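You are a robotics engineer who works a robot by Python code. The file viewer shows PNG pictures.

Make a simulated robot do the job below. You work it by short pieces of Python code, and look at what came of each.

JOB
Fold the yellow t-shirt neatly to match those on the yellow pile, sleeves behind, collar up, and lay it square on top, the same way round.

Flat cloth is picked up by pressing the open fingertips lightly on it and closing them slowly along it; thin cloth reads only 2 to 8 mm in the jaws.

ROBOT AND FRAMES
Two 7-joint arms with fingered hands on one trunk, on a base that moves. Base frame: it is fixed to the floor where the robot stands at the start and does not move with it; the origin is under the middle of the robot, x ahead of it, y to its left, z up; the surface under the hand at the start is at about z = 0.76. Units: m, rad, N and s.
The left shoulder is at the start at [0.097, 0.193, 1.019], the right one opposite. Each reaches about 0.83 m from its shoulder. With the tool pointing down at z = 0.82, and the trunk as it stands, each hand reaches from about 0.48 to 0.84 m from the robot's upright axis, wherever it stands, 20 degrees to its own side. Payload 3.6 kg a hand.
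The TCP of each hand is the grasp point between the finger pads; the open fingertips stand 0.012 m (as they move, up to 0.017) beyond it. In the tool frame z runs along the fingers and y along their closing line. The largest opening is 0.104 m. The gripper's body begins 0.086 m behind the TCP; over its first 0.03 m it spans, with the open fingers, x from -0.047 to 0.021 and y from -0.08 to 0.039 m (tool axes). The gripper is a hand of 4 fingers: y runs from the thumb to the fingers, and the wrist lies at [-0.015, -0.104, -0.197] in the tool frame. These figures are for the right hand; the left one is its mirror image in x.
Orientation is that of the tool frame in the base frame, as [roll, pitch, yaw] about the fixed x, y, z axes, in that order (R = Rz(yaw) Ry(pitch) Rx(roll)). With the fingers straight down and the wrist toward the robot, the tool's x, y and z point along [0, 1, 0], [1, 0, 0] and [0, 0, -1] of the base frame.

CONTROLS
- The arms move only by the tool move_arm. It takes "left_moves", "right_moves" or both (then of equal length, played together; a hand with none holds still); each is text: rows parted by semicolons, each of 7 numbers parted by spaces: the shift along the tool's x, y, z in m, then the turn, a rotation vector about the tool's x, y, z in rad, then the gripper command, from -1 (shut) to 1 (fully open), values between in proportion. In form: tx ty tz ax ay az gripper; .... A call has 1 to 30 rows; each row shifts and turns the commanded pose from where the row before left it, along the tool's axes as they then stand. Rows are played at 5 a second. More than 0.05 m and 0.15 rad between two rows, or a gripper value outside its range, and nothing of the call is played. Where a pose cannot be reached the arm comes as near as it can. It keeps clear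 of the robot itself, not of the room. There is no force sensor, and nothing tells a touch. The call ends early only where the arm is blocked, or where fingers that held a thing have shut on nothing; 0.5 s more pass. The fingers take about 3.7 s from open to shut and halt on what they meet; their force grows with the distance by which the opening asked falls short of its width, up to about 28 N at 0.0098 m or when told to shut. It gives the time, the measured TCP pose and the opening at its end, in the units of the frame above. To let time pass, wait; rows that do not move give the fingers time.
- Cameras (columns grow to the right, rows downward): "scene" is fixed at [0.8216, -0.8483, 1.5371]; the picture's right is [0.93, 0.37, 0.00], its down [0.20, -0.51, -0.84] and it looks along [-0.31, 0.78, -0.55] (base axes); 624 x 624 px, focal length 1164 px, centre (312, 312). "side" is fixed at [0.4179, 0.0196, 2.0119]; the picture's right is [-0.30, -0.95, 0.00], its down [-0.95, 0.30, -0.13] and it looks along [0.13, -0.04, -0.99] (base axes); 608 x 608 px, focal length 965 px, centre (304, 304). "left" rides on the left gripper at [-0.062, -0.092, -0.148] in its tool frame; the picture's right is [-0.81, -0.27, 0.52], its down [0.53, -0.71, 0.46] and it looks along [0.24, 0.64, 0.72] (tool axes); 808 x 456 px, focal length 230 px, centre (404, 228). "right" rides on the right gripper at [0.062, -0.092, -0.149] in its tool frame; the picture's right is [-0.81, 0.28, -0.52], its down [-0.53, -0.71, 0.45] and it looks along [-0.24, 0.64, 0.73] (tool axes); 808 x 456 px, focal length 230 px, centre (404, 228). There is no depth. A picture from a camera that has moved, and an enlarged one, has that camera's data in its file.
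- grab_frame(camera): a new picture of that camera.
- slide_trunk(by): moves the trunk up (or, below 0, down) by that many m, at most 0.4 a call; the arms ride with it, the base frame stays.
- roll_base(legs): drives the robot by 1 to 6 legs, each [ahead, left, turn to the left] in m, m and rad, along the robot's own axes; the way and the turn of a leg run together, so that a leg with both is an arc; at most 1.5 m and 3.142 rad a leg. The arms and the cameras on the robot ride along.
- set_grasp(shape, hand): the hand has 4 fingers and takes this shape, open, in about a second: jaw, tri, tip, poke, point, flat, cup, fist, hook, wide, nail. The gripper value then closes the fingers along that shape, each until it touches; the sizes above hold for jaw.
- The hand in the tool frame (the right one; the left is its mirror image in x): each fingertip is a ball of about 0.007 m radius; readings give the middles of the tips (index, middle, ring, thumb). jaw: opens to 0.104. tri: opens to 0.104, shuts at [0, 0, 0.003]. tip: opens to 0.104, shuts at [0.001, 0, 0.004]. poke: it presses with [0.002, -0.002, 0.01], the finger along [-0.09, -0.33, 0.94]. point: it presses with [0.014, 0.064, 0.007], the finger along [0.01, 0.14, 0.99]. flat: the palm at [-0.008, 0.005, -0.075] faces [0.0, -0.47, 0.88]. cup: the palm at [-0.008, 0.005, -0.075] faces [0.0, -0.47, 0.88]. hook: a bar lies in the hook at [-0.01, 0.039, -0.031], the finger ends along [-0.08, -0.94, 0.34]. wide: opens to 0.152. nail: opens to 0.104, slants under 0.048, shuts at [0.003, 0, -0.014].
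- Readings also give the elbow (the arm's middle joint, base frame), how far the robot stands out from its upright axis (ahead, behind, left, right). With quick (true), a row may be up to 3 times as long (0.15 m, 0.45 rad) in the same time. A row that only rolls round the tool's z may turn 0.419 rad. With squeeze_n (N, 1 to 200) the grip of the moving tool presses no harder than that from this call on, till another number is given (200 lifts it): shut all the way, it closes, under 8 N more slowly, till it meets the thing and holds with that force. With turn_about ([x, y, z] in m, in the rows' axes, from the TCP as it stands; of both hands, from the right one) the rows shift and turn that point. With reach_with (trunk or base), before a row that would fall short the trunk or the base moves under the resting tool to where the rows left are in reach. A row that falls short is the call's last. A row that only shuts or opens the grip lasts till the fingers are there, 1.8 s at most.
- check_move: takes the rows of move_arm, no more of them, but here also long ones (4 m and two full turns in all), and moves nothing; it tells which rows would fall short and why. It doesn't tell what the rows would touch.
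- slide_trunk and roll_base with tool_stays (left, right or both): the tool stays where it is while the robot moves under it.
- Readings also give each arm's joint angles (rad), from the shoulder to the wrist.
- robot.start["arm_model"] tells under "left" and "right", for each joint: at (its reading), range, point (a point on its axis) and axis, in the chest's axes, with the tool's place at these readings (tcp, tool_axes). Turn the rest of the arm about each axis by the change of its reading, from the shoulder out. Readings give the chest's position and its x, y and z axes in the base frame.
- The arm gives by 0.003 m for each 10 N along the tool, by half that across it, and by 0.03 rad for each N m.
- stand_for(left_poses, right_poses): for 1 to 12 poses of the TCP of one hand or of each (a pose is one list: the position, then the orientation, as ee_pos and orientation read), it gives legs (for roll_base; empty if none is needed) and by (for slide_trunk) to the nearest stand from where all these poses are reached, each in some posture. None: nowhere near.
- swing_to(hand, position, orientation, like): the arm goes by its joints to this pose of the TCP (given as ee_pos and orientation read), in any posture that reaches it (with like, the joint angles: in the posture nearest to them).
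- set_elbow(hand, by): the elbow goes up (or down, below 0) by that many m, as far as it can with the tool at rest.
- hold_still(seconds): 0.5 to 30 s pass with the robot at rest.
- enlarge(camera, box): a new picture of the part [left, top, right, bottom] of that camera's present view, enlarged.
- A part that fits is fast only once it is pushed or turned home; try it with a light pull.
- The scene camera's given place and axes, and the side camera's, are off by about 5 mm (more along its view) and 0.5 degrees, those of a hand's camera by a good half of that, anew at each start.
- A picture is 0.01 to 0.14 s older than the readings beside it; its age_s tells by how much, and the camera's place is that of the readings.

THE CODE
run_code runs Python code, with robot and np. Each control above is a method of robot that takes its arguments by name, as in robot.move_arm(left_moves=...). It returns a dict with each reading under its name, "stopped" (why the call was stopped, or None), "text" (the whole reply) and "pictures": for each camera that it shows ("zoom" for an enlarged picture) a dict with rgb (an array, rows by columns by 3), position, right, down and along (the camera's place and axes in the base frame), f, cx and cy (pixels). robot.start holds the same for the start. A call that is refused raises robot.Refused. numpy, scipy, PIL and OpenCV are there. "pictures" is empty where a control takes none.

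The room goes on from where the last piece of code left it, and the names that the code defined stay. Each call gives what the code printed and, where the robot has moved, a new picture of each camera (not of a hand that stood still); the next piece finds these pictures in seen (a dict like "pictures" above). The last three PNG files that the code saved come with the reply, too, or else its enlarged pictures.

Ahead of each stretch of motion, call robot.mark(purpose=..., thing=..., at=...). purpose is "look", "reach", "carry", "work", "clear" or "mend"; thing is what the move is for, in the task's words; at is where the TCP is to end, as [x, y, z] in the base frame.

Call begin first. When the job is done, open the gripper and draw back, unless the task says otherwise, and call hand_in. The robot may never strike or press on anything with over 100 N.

Request:
begin()

```text
The code runs in /workdir/runs/start0.
clock: 0.0
left_ee_pos: [0.4994, 0.2418, 1.0339]
left_orientation: [3.142, 0.0, 1.571]
left_finger_gap: 0.1037
left_shape: jaw
left_fingertips: [[-0.0063, 0.0578, 0.0033], [0.0115, 0.0592, 0.0033], [0.0277, 0.0601, -0.0003], [-0.0003, -0.0587, 0.0016]]
left_joint angles: [2.506, 1.094, -1.173, 2.011, 1.459, -1.71, 0.876]
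left_elbow: [0.253, 0.458, 1.078]
right_ee_pos: [0.4159, -0.2438, 1.0004]
right_orientation: [3.138, 0.002, 1.571]
right_finger_gap: 0.1037
right_shape: jaw
right_fingertips: [[0.0061, 0.058, 0.0034], [-0.011, 0.0598, 0.0035], [-0.0279, 0.0589, -0.0001], [-0.0009, -0.0587, 0.0015]]
right_joint angles: [0.834, 2.175, 0.293, 2.349, 1.82, -1.04, 0.935]
right_elbow: [0.09, -0.445, 1.205]
trunk travel left (down, up): [-0.247, 0.289]
robot x, y, heading: [-0.0013, 0.0005, -0.001]
stands out: [0.58, 0.29, 0.53, 0.52]
chest position: [0.0808, 0.0, 1.0313]
chest axes: [[0.7994, 0.0, -0.6008], [0.0, 1.0, 0.0], [0.6008, 0.0, 0.7994]]
at 0 s; pictures: scene, right, left, side
```

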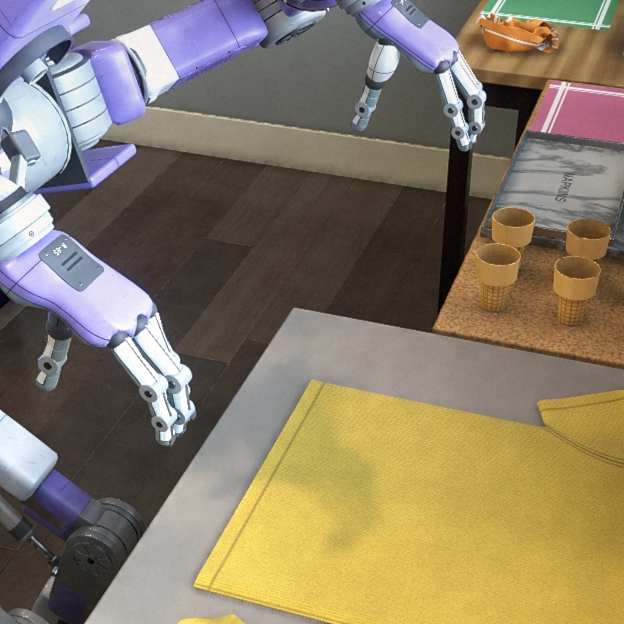

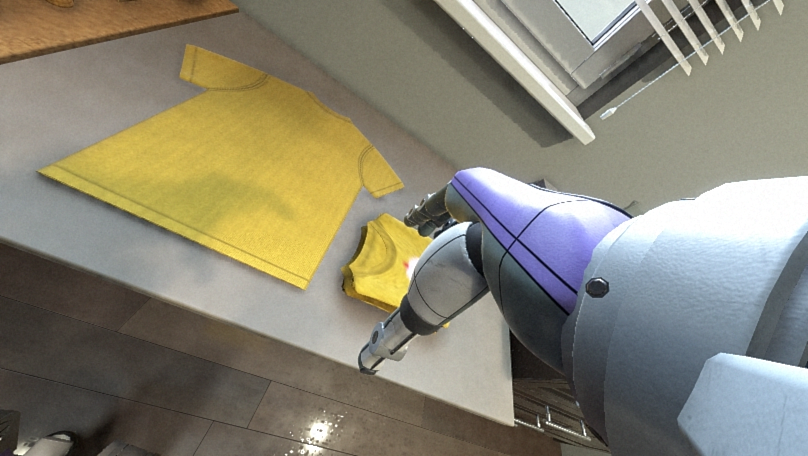

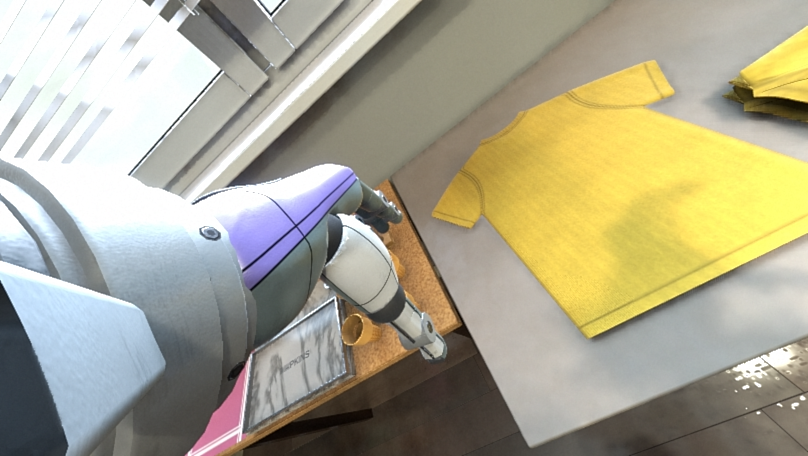

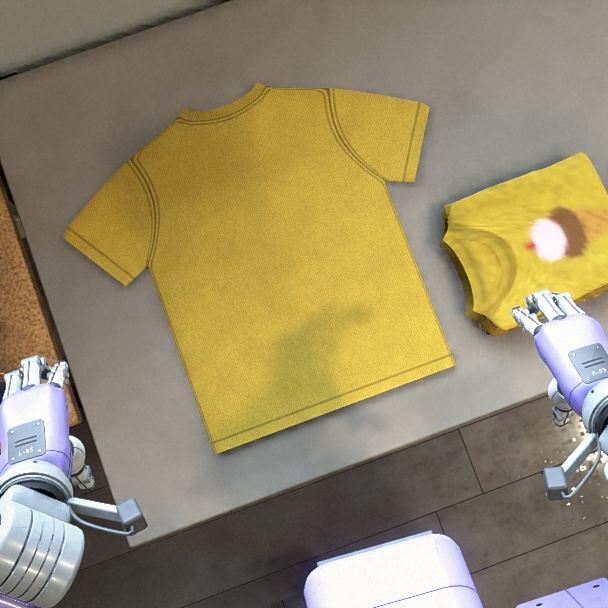

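```python
import time, json
from PIL import Image
S=robot.start
print(S.keys())
for k,p in S['pictures'].items():
    print(k,{a:(b if a!='rgb' else b.shape) for a,b in p.items()})
print(S['arm_model'])
z1=robot.enlarge(camera='side',box=[408,130,608,350])
z2=robot.enlarge(camera='right',box=[320,190,480,350])
z3=robot.enlarge(camera='left',box=[688,10,808,140])
```

```text
dict_keys(['stopped', 'text', 'clock', 'left_ee_pos', 'left_orientation', 'left_finger_gap', 'left_shape', 'left_fingertips', 'left_joint angles', 'left_elbow', 'right_ee_pos', 'right_orientation', 'right_finger_gap', 'right_shape', 'right_fingertips', 'right_joint angles', 'right_elbow', 'trunk travel left (down, up)', 'robot x, y, heading', 'stands out', 'chest position', 'chest axes', 'pictures', 'arm_model'])
scene {'position': array([ 0.8216, -0.8483,  1.5371]), 'right': array([0.9285, 0.3714, 0.    ]), 'down': array([ 0.203 , -0.5074, -0.8375]), 'along': array([-0.311 ,  0.7776, -0.5465]), 'f': 1164.4, 'cx': 312.0, 'cy': 312.0, 'age_s': 0.069, 'rgb': (624, 624, 3)}
right {'position': array([ 0.323 , -0.1817,  1.1481]), 'right': array([ 0.274, -0.809,  0.52 ]), 'down': array([-0.7113, -0.5344, -0.4566]), 'along': array([ 0.6473, -0.2448, -0.7219]), 'f': 229.7, 'cx': 404.0, 'cy': 228.0, 'age_s': 0.042, 'rgb': (456, 808, 3)}
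left {'position': array([0.4063, 0.1792, 1.1818]), 'right': array([-0.2746, -0.8109, -0.5169]), 'down': array([-0.7132,  0.5322, -0.4561]), 'along': array([ 0.6449,  0.2433, -0.7245]), 'f': 229.7, 'cx': 404.0, 'cy': 228.0, 'age_s': 0.053, 'rgb': (456, 808, 3)}
side {'position': array([0.4179, 0.0196, 2.0119]), 'right': array([-0.2998, -0.954 ,  0.    ]), 'down': array([-0.9453,  0.2971, -0.1347]), 'along': array([ 0.1285, -0.0404, -0.9909]), 'f': 964.7, 'cx': 304.0, 'cy': 304.0, 'age_s': 0.074, 'rgb': (608, 608, 3)}
{'left': {'at': [2.50717, 1.09502, -1.17304, 2.01044, 1.45979, -1.7099, 0.87598], 'range': [[-1.15192, 2.96706], [-0.40143, 2.56563], [-2.56563, 2.56563], [0.03491, 2.51327], [-2.86234, 2.86234], [-2.00713, 2.00713], [-3.00197, 3.00197]], 'point': [[0.02, 0.1246, 0.0], [0.02, 0.1926, 0.0], [0.0454, 0.2758, 0.0345], [0.1098, 0.4577, 0.141], [0.1229, 0.4058, 0.2215], [0.1311, 0.2569, 0.3485], [0.184, 0.2568, 0.3332]], 'axis': [[0.0, -1.0, 0.0], [-0.8054, 0.0, 0.5927], [-0.2714, -0.889, -0.3689], [0.9466, -0.1774, -0.2692], [-0.0418, 0.7604, -0.6481], [-0.2127, -0.6406, -0.7378], [-0.961, 0.0005, 0.2766]], 'slides': [False, False, False, False, False, False, False], 'tcp': [0.3331, 0.2418, 0.2536], 'tool_axes': [[0.0003, 1.0, -0.0006], [0.7993, 0.0001, 0.601], [0.601, -0.0007, -0.7993]]}, 'right': {'at': [0.83374, 2.17398, 0.29269, 2.34886, 1.8209, -1.03952, 0.93619], 'range': [[-1.15192, 2.96706], [-0.40143, 2.56563], [-2.56563, 2.56563], [0.03491, 2.51327], [-2.86234, 2.86234], [-2.00713, 2.00713], [-3.00197, 3.00197]], 'point': [[0.02, -0.1246, 0.0], [0.02, -0.1926, 0.0], [-0.0193, -0.2697, 0.0357], [-0.0974, -0.4448, 0.1443], [-0.0387, -0.3945, 0.2023], [0.0842, -0.2585, 0.2711], [0.1371, -0.2585, 0.256]], 'axis': [[0.0, -1.0, 0.0], [-0.6721, 0.0, -0.7405],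 [-0.42, -0.8236, 0.3812], [-0.7778, 0.5431, 0.3162], [0.6278, 0.6947, 0.3512], [0.2206, -0.5914, 0.7756], [0.9616, -0.001, -0.2743]], 'slides': [False, False, False, False, False, False, False], 'tcp': [0.2865, -0.2438, 0.1767], 'tool_axes': [[0.0005, 1.0, -0.002], [0.7978, 0.0008, 0.6029], [0.6029, -0.0019, -0.7978]]}}
at 0 s; pictures: 002_zoom.png, 003_zoom.png, 004_zoom.png
```

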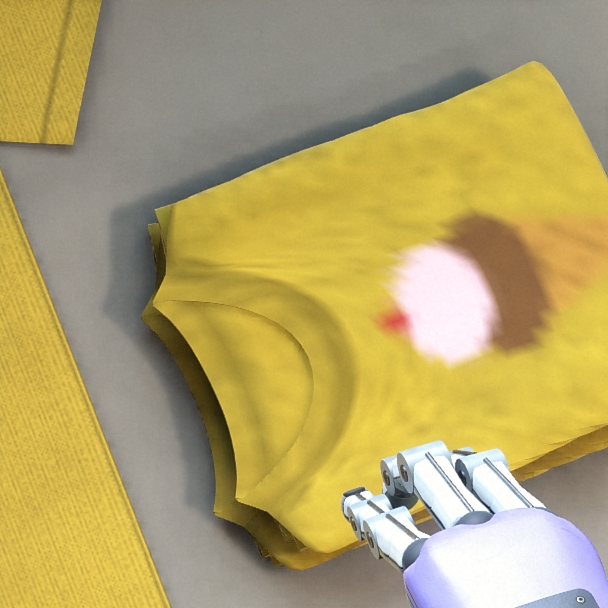

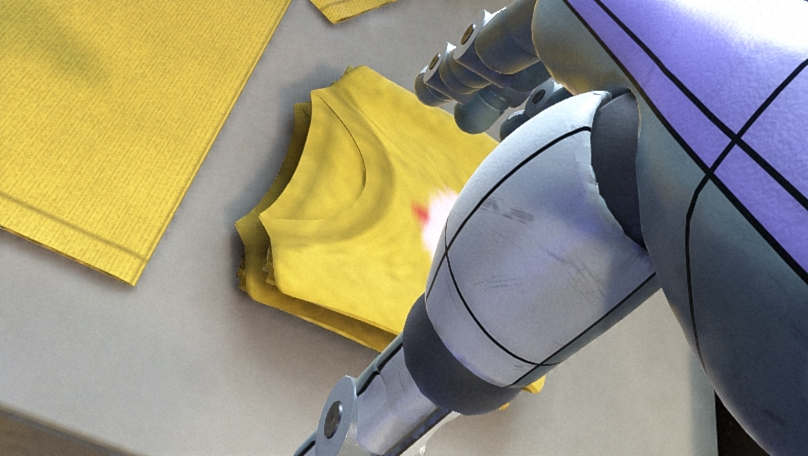

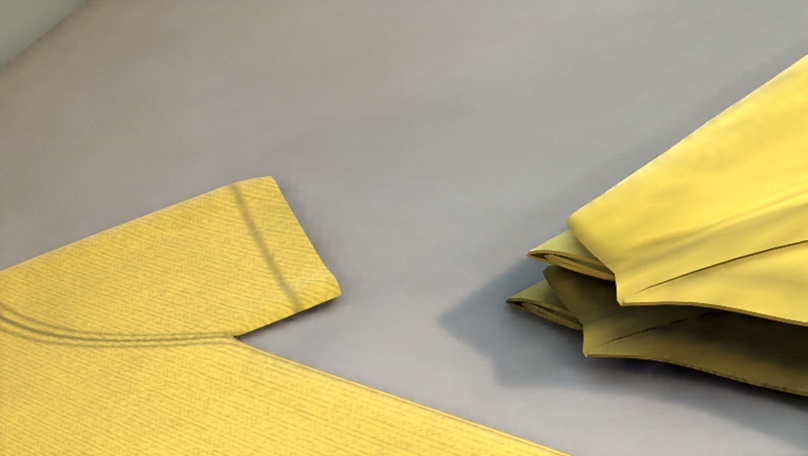

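```python
import cv2
P0=S['pictures']
def ray(p,u,v):
    d=p['along']+p['right']*(u-p['cx'])/p['f']+p['down']*(v-p['cy'])/p['f']
    return np.array(p['position']),d/np.linalg.norm(d)
def bp(p,u,v,z=0.76):
    o,d=ray(p,u,v); return o+d*(z-o[2])/d[2]
def proj(p,X):
    X=np.asarray(X,float)-p['position']; w=X@p['along']
    return np.stack([p['cx']+p['f']*(X@p['right'])/w,p['cy']+p['f']*(X@p['down'])/w],-1)
def tri(obs):
    A=np.zeros((3,3));b=np.zeros(3)
    for p,u,v in obs:
        o,d=ray(p,u,v);M=np.eye(3)-np.outer(d,d);A+=M;b+=M@o
    X=np.linalg.solve(A,b)
    return X,[np.round(proj(p,X)-[u,v],1) for p,u,v in obs]
def ortho(p,z=0.76,xr=(0.35,1.1),yr=(-0.65,0.45),res=0.001,grid=True):
    xs=np.arange(xr[1],xr[0],-res);ys=np.arange(yr[1],yr[0],-res)
    X,Y=np.meshgrid(xs,ys,indexing='ij')
    uv=proj(p,np.stack([X,Y,np.full_like(X,z)],-1)).astype(np.float32)
    im=cv2.remap(np.ascontiguousarray(p['rgb']),uv[...,0]-0.5,uv[...,1]-0.5,cv2.INTER_CUBIC)
    if grid:
        ov=im.copy()
        for x in np.arange(np.ceil(xr[0]/.05)*.05,xr[1],.05):
            r=int(round((xr[1]-x)/res));cv2.line(ov,(0,r),(im.shape[1],r),(0,255,255),1)
        for y in np.arange(np.ceil(yr[0]/.05)*.05,yr[1],.05):
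            c=int(round((yr[1]-y)/res));cv2.line(ov,(c,0),(c,im.shape[0]),(0,255,255),1)
        im=cv2.addWeighted(im,0.72,ov,0.28,0)
        for x in np.arange(np.ceil(xr[0]/.05)*.05,xr[1],.05):
            r=int(round((xr[1]-x)/res));cv2.putText(im,'%.2f'%x,(2,r-2),0,0.4,(255,255,255),1)
        for y in np.arange(np.ceil(yr[0]/.05)*.05,yr[1],.05):
            c=int(round((yr[1]-y)/res));cv2.putText(im,'%.2f'%y,(c+2,12),0,0.4,(255,255,255),1)
    return im
np.set_printoptions(precision=4,suppress=True,linewidth=160)
sd,sc,L,R=P0['side'],P0['scene'],P0['left'],P0['right']
print('hemL',tri([(sd,217,453),(sc,311,380),(L,588,338),(R,38,171)]))
print('hemR',tri([(sd,454.5,365),(sc,194,584),(R,305,290)]))
print('slvL low',tri([(sd,126,285),(sc,538,402),(L,471,228),(R,180,76)]))
print('table corner',tri([(sd,131,547),(sc,294,308),(L,530,447)]))
Image.fromarray(ortho(sd)).save('o_side.png')
Image.fromarray(ortho(R)).save('o_right.png')
Image.fromarray(ortho(L)).save('o_left.png')
```

```text
hemL (array([0.4295, 0.1329, 0.759 ]), [array([0.1, 0.1]), array([ 1.3, -2.1]), array([1. , 2.4]), array([5.9, 1.2])])
hemR (array([ 0.4458, -0.1954,  0.7573]), [array([ 0.7, -0.5]), array([0.1, 0.1]), array([-0.7, -0.1])])
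slvL low (array([0.6744, 0.1838, 0.7638]), [array([-0.4, -0.6]), array([ 0. , -3.8]), array([-0.2,  0.9]), array([3.3, 2.8])])
table corner (array([0.3498, 0.2717, 0.75  ]), [array([ 0.6, -0.7]), array([0.2, 0.1]), array([-0.2,  1.1])])
at 0 s; pictures: o_side.png, o_right.png, o_left.png
```

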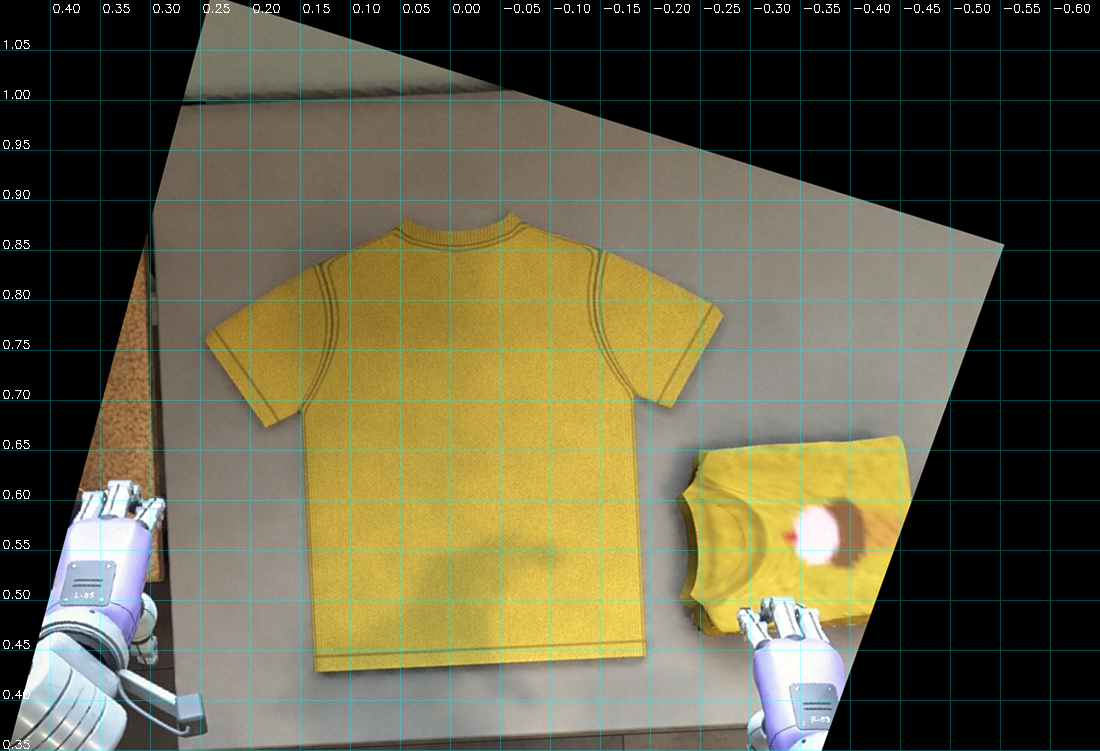

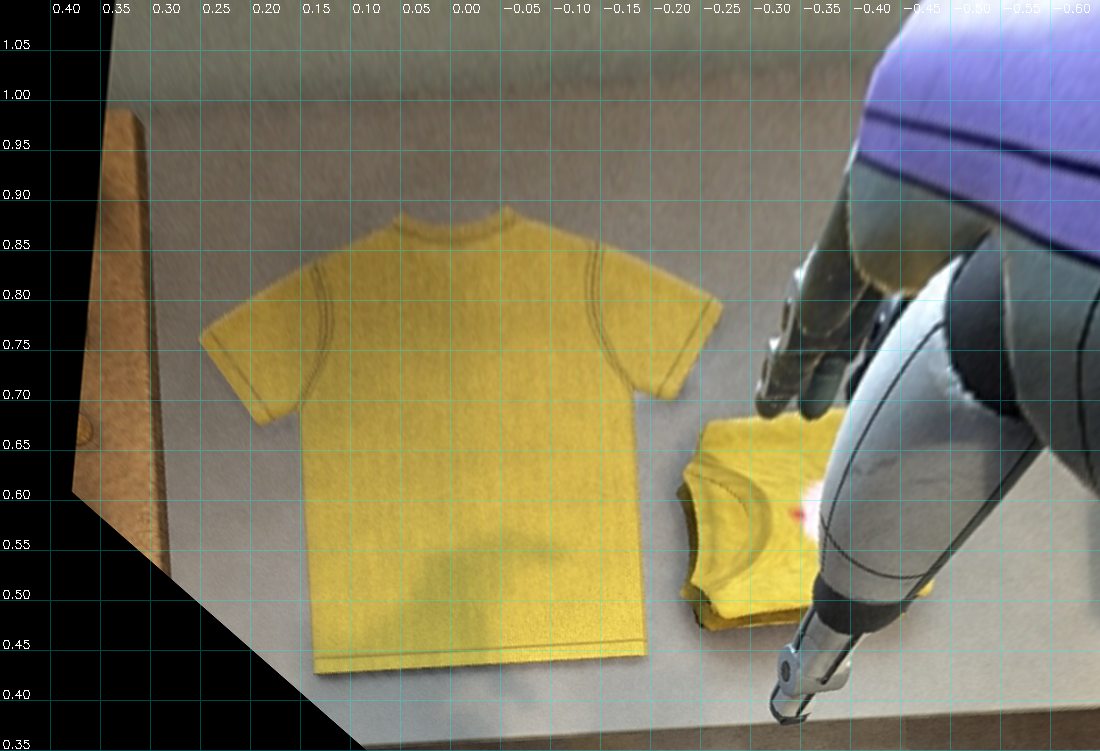

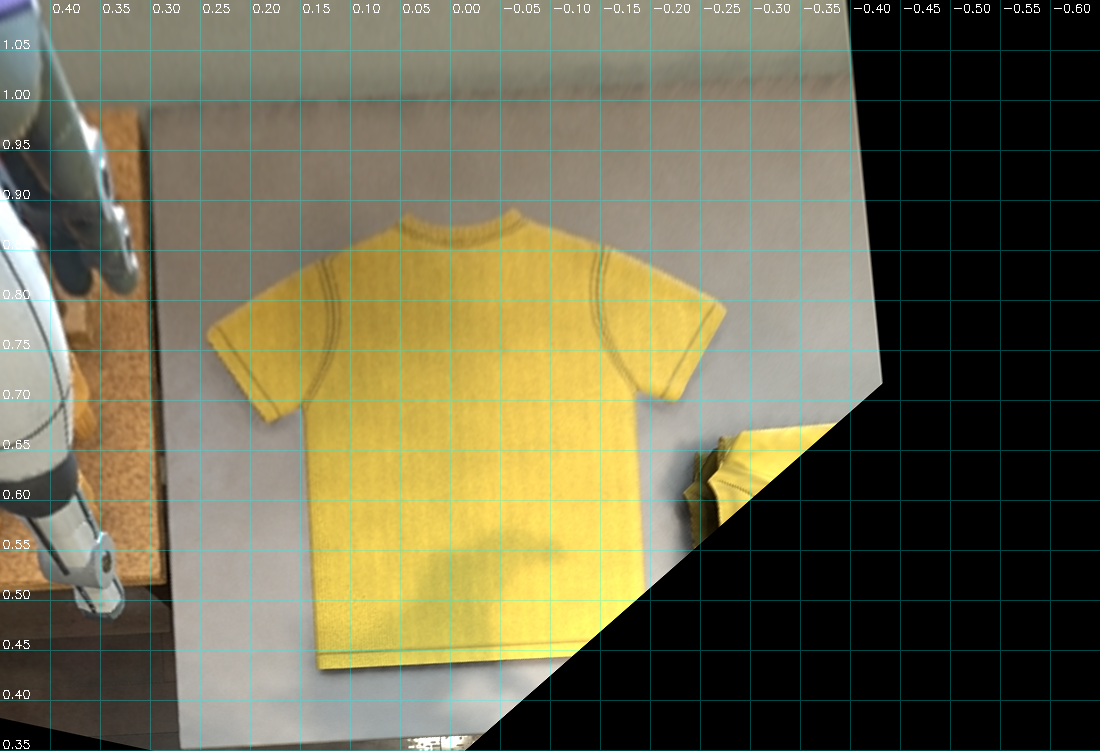

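```python
z1=robot.enlarge(camera='scene',box=[160,520,264,624])
z2=robot.enlarge(camera='scene',box=[520,370,624,474])
z3=robot.enlarge(camera='side',box=[160,50,290,180])
```

```text
at 0 s; pictures: 005_zoom.png, 006_zoom.png, 007_zoom.png
```

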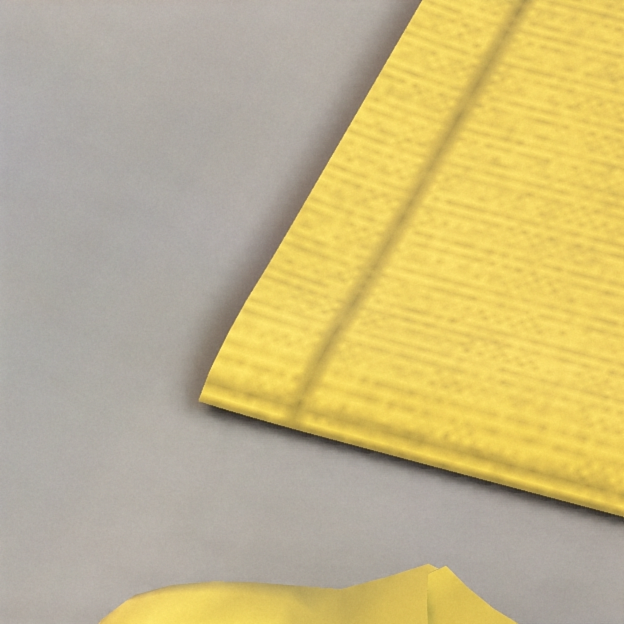

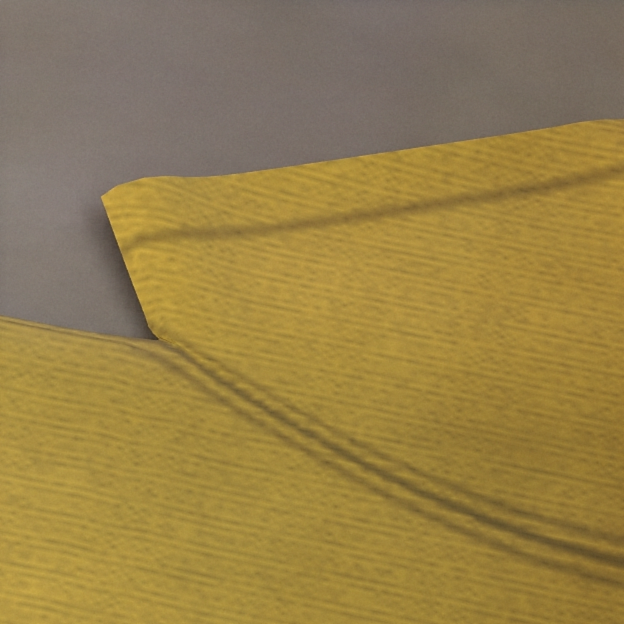

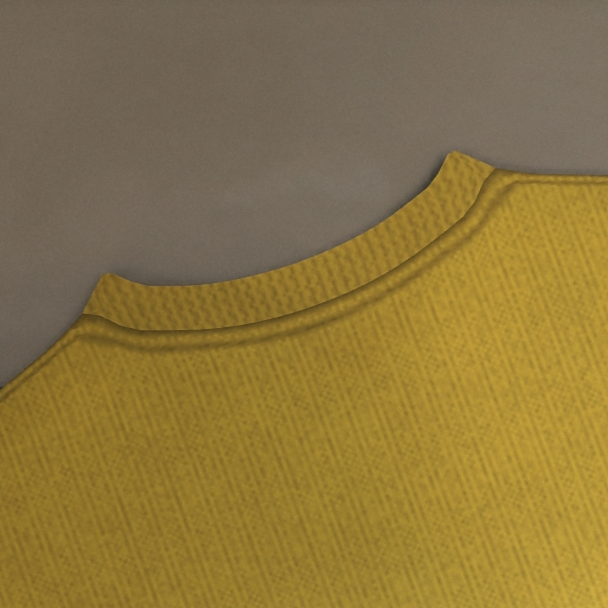

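```python
z4=robot.enlarge(camera='right',box=[225,235,360,311])
z5=robot.enlarge(camera='right',box=[325,245,460,335])
z6=robot.enlarge(camera='left',box=[560,280,695,356])
```

```text
at 0 s; pictures: 008_zoom.png, 009_zoom.png, 010_zoom.png
```

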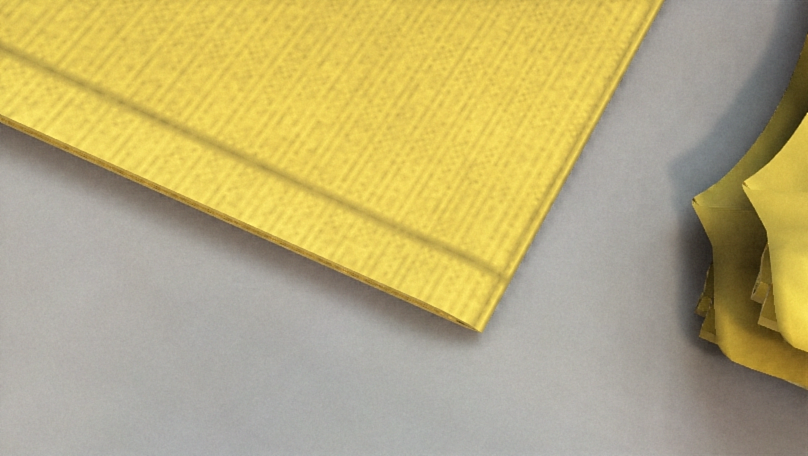

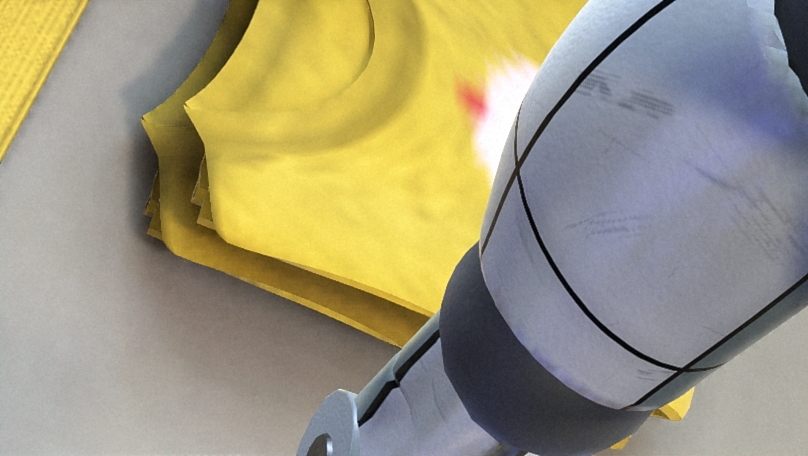

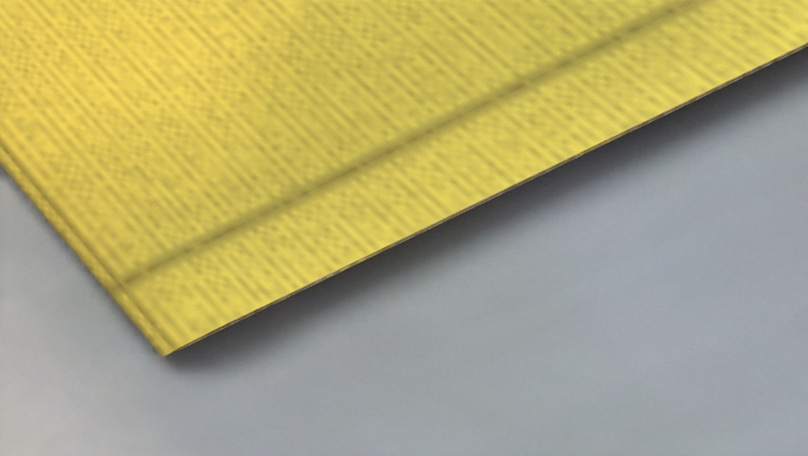

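```python
def zoom(cam,c,half=None,name=None):
    W={'side':(608,608),'scene':(624,624),'left':(808,456),'right':(808,456)}[cam]
    hw=half or W[0]/12; hh=hw*W[1]/W[0]
    l=min(max(c[0]-hw,0),W[0]-2*hw);t=min(max(c[1]-hh,0),W[1]-2*hh)
    r=robot.enlarge(camera=cam,box=[int(round(l)),int(round(t)),int(round(l+2*hw)),int(round(t+2*hh))])
    return r['pictures']['zoom']
def crop_at(p,X,half=100):
    uv=proj(p,X); u,v=int(round(uv[0])),int(round(uv[1]))
    im=cv2.copyMakeBorder(p['rgb'],400,400,400,400,cv2.BORDER_CONSTANT)
    c=im[v+400-half:v+400+half,u+400-half:u+400+half].copy()
    return c,(u-half,v-half)
pts={'hemL':[0.4295,0.1329,0.759],'hemR':[0.4458,-0.1954,0.7573],'slvL':[0.6744,0.1838,0.76],'tabc':[0.3498,0.2717,0.752],'pitL':[0.692,0.148,0.76]}
Z={};rows=[]
for n,X in pts.items():
    row=[]
    for cam in ['side','scene','left','right']:
        uv=proj(P0[cam],X);H,W=P0[cam]['rgb'].shape[:2]
        if 0<uv[0]<W and 0<uv[1]<H:
            p=zoom(cam,uv);c,o=crop_at(p,X);Z[n,cam]=(p,o)
        else: c=np.zeros((200,200,3),np.uint8)
        row.append(c)
    rows.append(np.hstack(row))
Image.fromarray(np.vstack(rows)).save('m.png')
```

```text
at 0 s; pictures: m.png
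```

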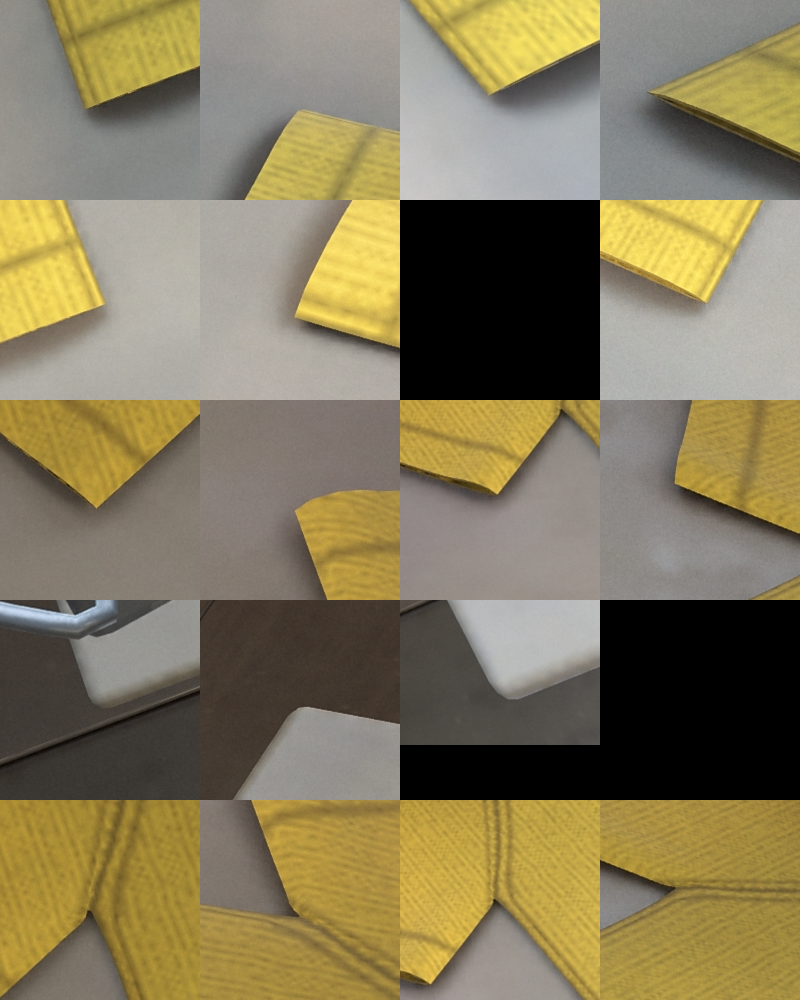

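```python
obs={}
def add(n,cam,u,v):
    p,o=Z[n,cam]; U,V=o[0]+u,o[1]+v
    d=ray(p,U,V)[1]; uv=proj(P0[cam],P0[cam]['position']+d)
    obs.setdefault(n,{})[cam]=uv
add('hemL','side',86,109);add('hemL','scene',100,110);add('hemL','left',91,95);add('hemL','right',49,93)
add('hemR','side',104,104);add('hemR','scene',95,117);add('hemR','right',107,103)
add('slvL','side',97,108);add('slvL','scene',95,111);add('slvL','left',98,95);add('slvL','right',75,83)
add('pitL','side',89,110);add('pitL','scene',101,117);add('pitL','left',95,99);add('pitL','right',79,88)
for n in obs: print(n,tri([(P0[c],*uv) for c,uv in obs[n].items()]))
pts2={'slvLt':[0.76,0.245,0.76],'slvRt':[0.787,-0.272,0.76],'slvR':[0.695,-0.222,0.76],'colL':[0.882,0.047,0.76],'colR':[0.888,-0.063,0.76],'pc1':[0.60,-0.232,0.795],'pc2':[0.50,-0.238,0.795]}
rows=[]
for n,X in pts2.items():
    row=[]
    for cam in ['side','scene','left','right']:
        uv=proj(P0[cam],X);H,W=P0[cam]['rgb'].shape[:2]
        if 0<uv[0]<W and 0<uv[1]<H:
            p=zoom(cam,uv);c,o=crop_at(p,X);Z[n,cam]=(p,o)
        else: c=np.zeros((200,200,3),np.uint8)
        row.append(c)
    rows.append(np.hstack(row))
Image.fromarray(np.vstack(rows[:4])).save('m1.png');Image.fromarray(np.vstack(rows[4:])).save('m2.png')
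```

```text
hemL (array([0.4288, 0.1355, 0.7574]), [array([ 0.6, -0.4]), array([ 0.2, -2. ]), array([-0.1,  2.3]), array([5.9, 0.9])])
hemR (array([ 0.4456, -0.197 ,  0.7555]), [array([ 0.3, -0.8]), array([-0. , -0.2]), array([-0.6,  0.3])])
slvL (array([0.6735, 0.1847, 0.761 ]), [array([-0.2, -0.7]), array([ 0.2, -3.3]), array([0. , 1.2]), array([3. , 2.1])])
pitL (array([0.692 , 0.1505, 0.7585]), [array([ 0.1, -1. ]), array([ 0.2, -3.2]), array([-0.1,  1.2]), array([2.2, 1.8])])
at 0 s; pictures: m1.png, m2.png
```

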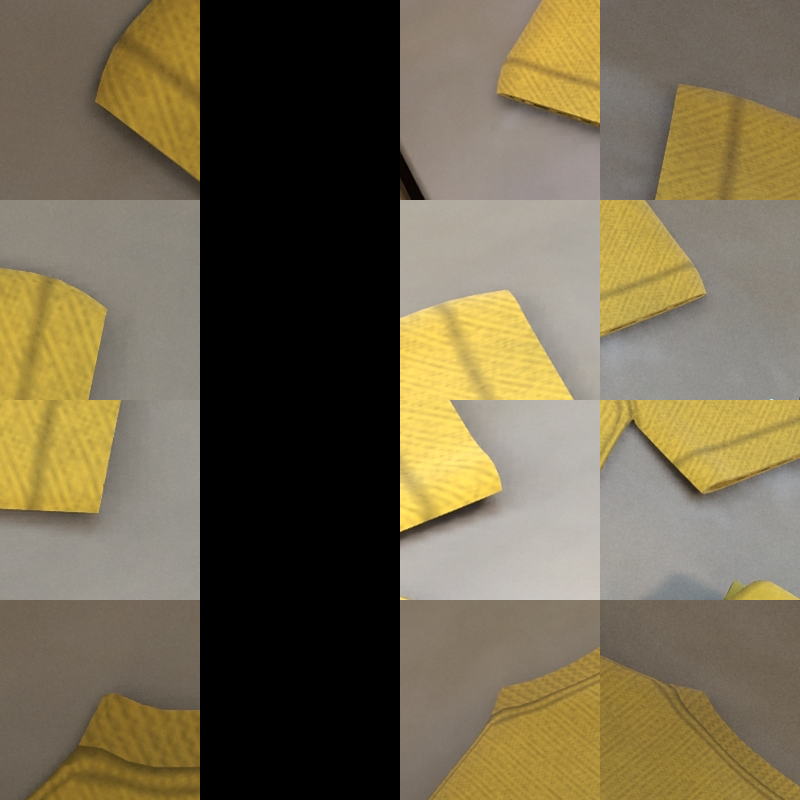

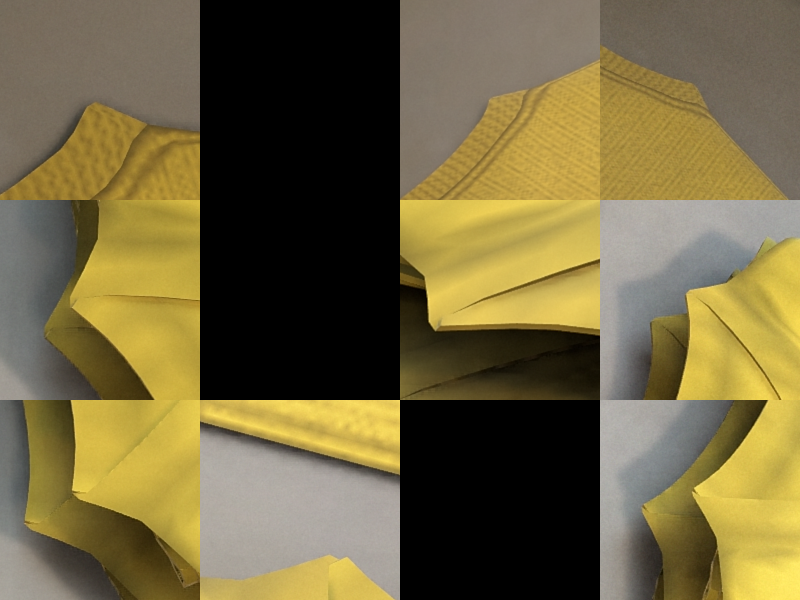

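```python
add('slvLt','side',95,101);add('slvLt','left',97,93);add('slvLt','right',78,85)
add('slvRt','side',107,110);add('slvRt','left',112,90);add('slvRt','right',106,94)
add('slvR','side',99,114);add('slvR','left',102,90);add('slvR','right',103,94)
add('colL','side',109,93);add('colL','left',101,89);add('colL','right',104,91)
add('colR','side',93,102);add('colR','left',91,97);add('colR','right',97,84)
add('pc1','side',71,105);add('pc1','left',35,130);add('pc1','right',90,91)
add('pc2','side',73,93);add('pc2','right',93,91)
for k in ['side','left','right']: Z['pb1',k]=Z['pc1',k]
for k in ['side','right']: Z['pb2',k]=Z['pc2',k]
add('pb1','side',44,135);add('pb1','right',52,119)
add('pb2','side',25,123);add('pb2','right',42,107)
from scipy.optimize import least_squares
from scipy.spatial.transform import Rotation as Ro
cams=['side','scene','left','right'];names=list(obs)
def corr(p,x):
    Rm=Ro.from_rotvec(x[3:6]).as_matrix();q=dict(p)
    q['position']=p['position']+x[:3]
    for k in['right','down','along']: q[k]=Rm@p[k]
    return q
sig={'side':[.005]*3+[.009]*3,'scene':[.005]*3+[.009]*3,'left':[.003]*3+[.005]*3,'right':[.003]*3+[.005]*3}
flat=['hemL','hemR','slvL','slvLt','slvRt','slvR']
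def res(x):
    r=[]
    C={c:corr(P0[c],x[6*i:6*i+6]) for i,c in enumerate(cams)}
    for i,c in enumerate(cams): r+=list(x[6*i:6*i+6]/sig[c])
    Xs=x[24:].reshape(-1,3)
    for n,X in zip(names,Xs):
        for c,uv in obs[n].items(): r+=list((proj(C[c],X)-uv)/0.35)
    zs=np.array([Xs[names.index(n)][2] for n in flat]); r+=list((zs-zs.mean())/0.001)
    return np.array(r)
x0=np.concatenate([np.zeros(24)]+[tri([(P0[c],*uv) for c,uv in obs[n].items()])[0] for n in names])
so=least_squares(res,x0);x=so.x
cov=np.linalg.inv(so.jac.T@so.jac);sdv=np.sqrt(np.diag(cov))
print(so.cost)
CC={c:x[6*i:6*i+6] for i,c in enumerate(cams)};print(CC)
PT={}
for i,n in enumerate(names): PT[n]=x[24+3*i:27+3*i];print(n,PT[n],sdv[24+3*i:27+3*i])
```

```text
10.748285071909931
{'side': array([-0.0012,  0.    ,  0.0015, -0.0016, -0.0009,  0.0032]), 'scene': array([-0.0011,  0.001 ,  0.0003,  0.0032,  0.0023, -0.0002]), 'left': array([-0.0022,  0.0003,  0.0012, -0.0015,  0.0018,  0.0016]), 'right': array([ 0.003 , -0.0007, -0.0018,  0.0032,  0.0044, -0.0048])}
hemL [0.428  0.1338 0.763 ] [0.0024 0.0024 0.0032]
hemR [ 0.445  -0.1972  0.7629] [0.0023 0.0022 0.0031]
slvL [0.6717 0.1835 0.764 ] [0.0026 0.0026 0.0032]
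pitL [0.6901 0.1495 0.7615] [0.0027 0.0026 0.0032]
slvLt [0.7585 0.2449 0.7629] [0.003  0.0029 0.0033]
slvRt [ 0.7844 -0.2735  0.7635] [0.003  0.0026 0.0033]
slvR [ 0.6925 -0.2218  0.764 ] [0.0027 0.0024 0.0032]
colL [0.8828 0.0442 0.762 ] [0.0032 0.0026 0.0035]
colR [ 0.8882 -0.0615  0.7625] [0.0032 0.0026 0.0035]
pc1 [ 0.6028 -0.2285  0.7898] [0.0025 0.0023 0.0031]
pc2 [ 0.5045 -0.2362  0.7885] [0.0024 0.0023 0.0036]
pb1 [ 0.601  -0.2248  0.7697] [0.0026 0.0023 0.0036]
pb2 [ 0.5028 -0.2285  0.7673] [0.0025 0.0023 0.0038]
at 0 s; pictures: none, as the robot has not moved
```

```python
def fix(p,cam):
    if cam in('side','scene'): return corr(p,CC[cam])
    # hand cameras: keep the correction in the camera's own axes
    p0=P0[cam];A0=np.stack([p0['right'],p0['down'],p0['along']],1);A=np.stack([p['right'],p['down'],p['along']],1)
    T=A@A0.T
    return corr(p,np.concatenate([T@CC[cam][:3],T@CC[cam][3:]]))
zp=fix(robot.enlarge(camera='side',box=[398,135,608,345])['pictures']['zoom'],'side')
Image.fromarray(ortho(zp,z=0.785,xr=(0.43,0.70),yr=(-0.52,-0.18),res=0.0004)).save('pile_o.png')
Image.fromarray(ortho(fix(R,'right'),z=0.775,xr=(0.43,0.70),yr=(-0.52,-0.18),res=0.0004)).save('pile_r.png')
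O=(PT['hemL']+PT['hemR'])[:2]/2; a=np.radians(2.93); es=np.array([np.cos(a),np.sin(a)]); et=np.array([-np.sin(a),np.cos(a)])
def W(s,t,z): return np.array([*(O+s*es+t*et),z])
def ST(X): d=np.asarray(X)[:2]-O; return np.array([d@es,d@et])
for n in PT: print(n,ST(PT[n]))
def Rt(psi,tilt=0,roll=0):
    R0=np.array([[0,1,0],[1,0,0],[0,0,-1.]]).T
    return Ro.from_euler('z',psi,degrees=True).as_matrix()@Ro.from_euler('x',roll,degrees=True).as_matrix()@Ro.from_euler('y',-tilt,degrees=True).as_matrix()@R0
def pose(X,Rm): return [float(v) for v in X]+[float(v) for v in Ro.from_matrix(Rm).as_euler('xyz')]
print(Rt(0,30))
for psi in [0,-30,-55,-90]:
    r=robot.stand_for(left_poses=[pose(W(.32,.24,.77),Rt(psi)),pose(W(.32,.09,.9),Rt(psi)),pose(W(.32,-.06,.78),Rt(psi))],right_poses=[pose(W(.03,.15,.77),Rt(90)),pose(W(.03,.09,.83),Rt(90,15)),pose(W(.03,.02,.78),Rt(90,30))])
    print(psi,r['text'])
```

```text
hemL [-0.0001  0.1657]
hemR [ 0.0001 -0.1657]
slvL [0.2459 0.2029]
pitL [0.2626 0.168 ]
slvLt [0.3358 0.2598]
slvRt [ 0.3351 -0.2593]
slvR [ 0.246 -0.203]
colL [0.4496 0.053 ]
colR [ 0.4496 -0.0529]
pc1 [ 0.156 -0.205]
pc2 [ 0.0575 -0.2078]
pb1 [ 0.1544 -0.2013]
pb2 [ 0.0562 -0.1999]
[[ 0.     0.866  0.5  ]
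 [ 1.     0.     0.   ]
 [ 0.     0.5   -0.866]]
0 legs: [[0.15, 0.0, 0.0]]
by: 0.0
-30 legs: [[0.15, 0.0, 0.0]]
by: 0.0
-55 legs: [[0.15, 0.0, 0.0]]
by: 0.0
-90 legs: [[0.15, 0.0, 0.0], [0.0, 0.0, -0.262]]
by: -0.1
at 0 s; pictures: scene, side, pile_o.png, pile_r.png
```

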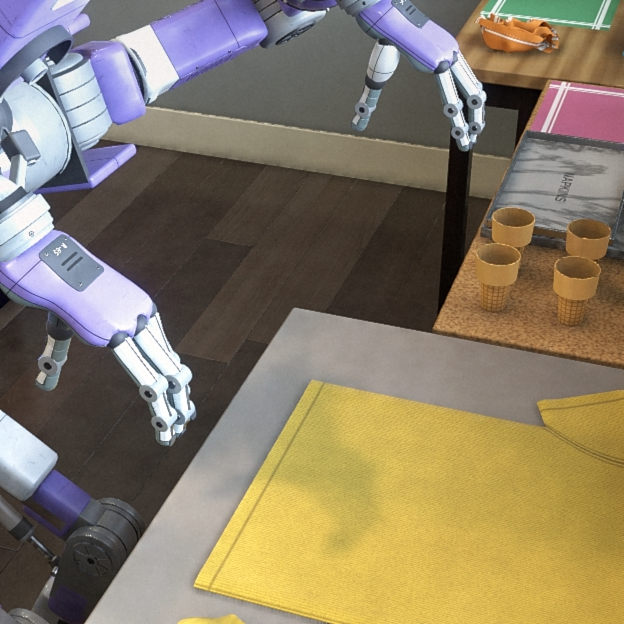

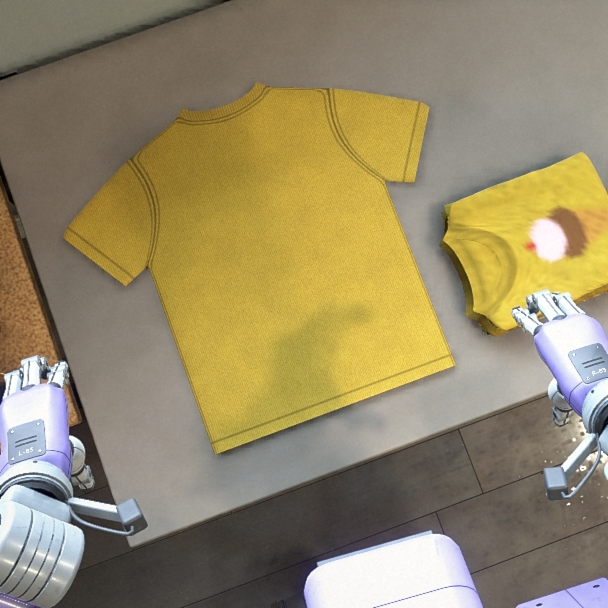

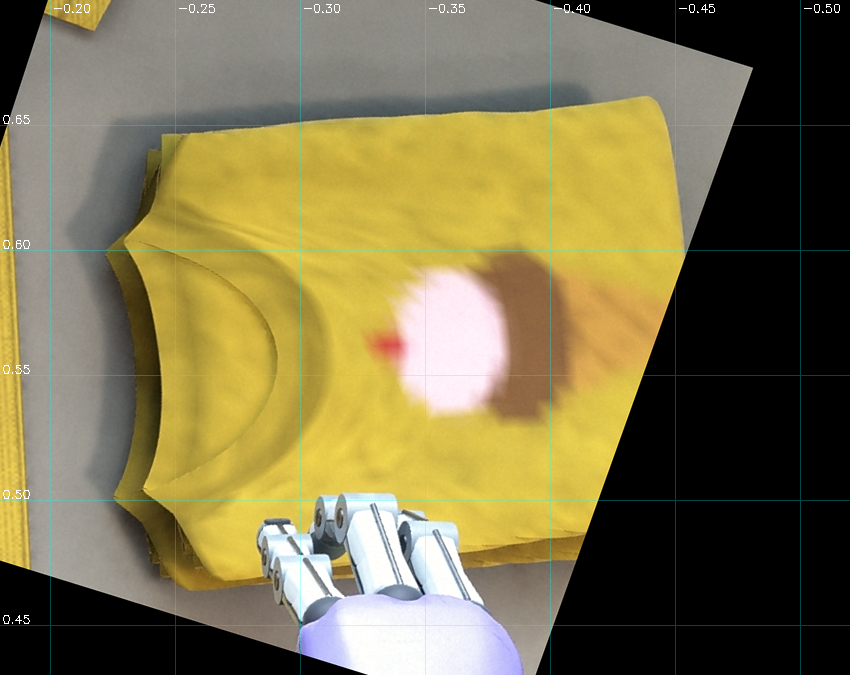

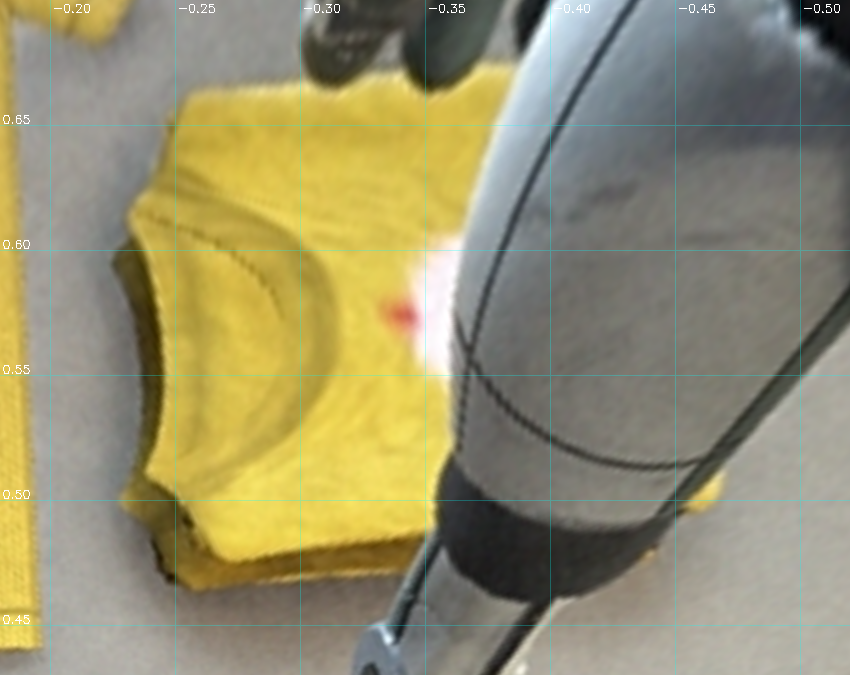

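```python
scf=fix(sc,'scene');sdf=fix(sd,'side')
for uv in [(135,147),(135,160),(90,188),(143,525),(100,545),(57,455),(92,495),(115,100)]:
    o,d=ray(scf,*uv)
    print(uv,[np.round(o+d*(y-o[1])/d[1],3) for y in(-0.15,0,0.15)], 'floor',bp(scf,*uv,0))
for uv in [(318,560),(432,531),(455,540)]:
    print(uv,[bp(sdf,*uv,z) for z in (1.0,1.2,1.4)])
print('edge',bp(sdf,131,547,.758),bp(sdf,540,398,.758))
z=robot.enlarge(camera='scene',box=[0,380,244,624])
z=robot.enlarge(camera='scene',box=[0,0,244,244])
z=robot.enlarge(camera='side',box=[280,380,508,608])
```

```text
(135, 147) [array([ 0.398, -0.15 ,  1.165]), array([0.307, 0.   , 1.085]), array([0.216, 0.15 , 1.005])] floor [-0.9255  2.032   0.    ]
(135, 160) [array([ 0.397, -0.15 ,  1.154]), array([0.305, 0.   , 1.072]), array([0.214, 0.15 , 0.989])] floor [-0.8797  1.9497  0.    ]
(90, 188) [array([ 0.354, -0.15 ,  1.122]), array([0.253, 0.   , 1.033]), array([0.153, 0.15 , 0.944])] floor [-0.9094  1.7358  0.    ]
(143, 525) [array([ 0.369, -0.15 ,  0.77 ]), array([0.272, 0.   , 0.605]), array([0.175, 0.15 , 0.44 ])] floor [-0.0844  0.5498  0.    ]
(100, 545) [array([ 0.317, -0.15 ,  0.726]), array([0.209, 0.   , 0.551]), array([0.1  , 0.15 , 0.376])] floor [-0.1328  0.4731 -0.    ]
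(57, 455) [array([ 0.282, -0.15 ,  0.829]), array([ 0.167, -0.   ,  0.677]), array([0.051, 0.15 , 0.524])] floor [-0.3471  0.666   0.    ]
(92, 495) [array([ 0.316, -0.15 ,  0.79 ]), array([0.207, 0.   , 0.629]), array([0.099, 0.15 , 0.469])] floor [-0.2179  0.5872 -0.    ]
(115, 100) [array([ 0.384, -0.15 ,  1.201]), array([0.29 , 0.   , 1.128]), array([0.197, 0.15 , 1.056])] floor [-1.1719  2.3372  0.    ]
(318, 560) [array([0.2925, 0.0419, 1.    ]), array([0.317 , 0.0375, 1.2   ]), array([0.3415, 0.0331, 1.4   ])]
(432, 531) [array([ 0.2854, -0.0786,  1.    ]), array([ 0.3113, -0.0592,  1.2   ]), array([ 0.3372, -0.0399,  1.4   ])]
(455, 540) [array([ 0.2698, -0.0983,  1.    ]), array([ 0.2988, -0.0751,  1.2   ]), array([ 0.3278, -0.0518,  1.4   ])]
edge [0.3486 0.2691 0.758 ] [ 0.3726 -0.2888  0.758 ]
at 0 s; pictures: 056_zoom.png, 057_zoom.png, 058_zoom.png
```

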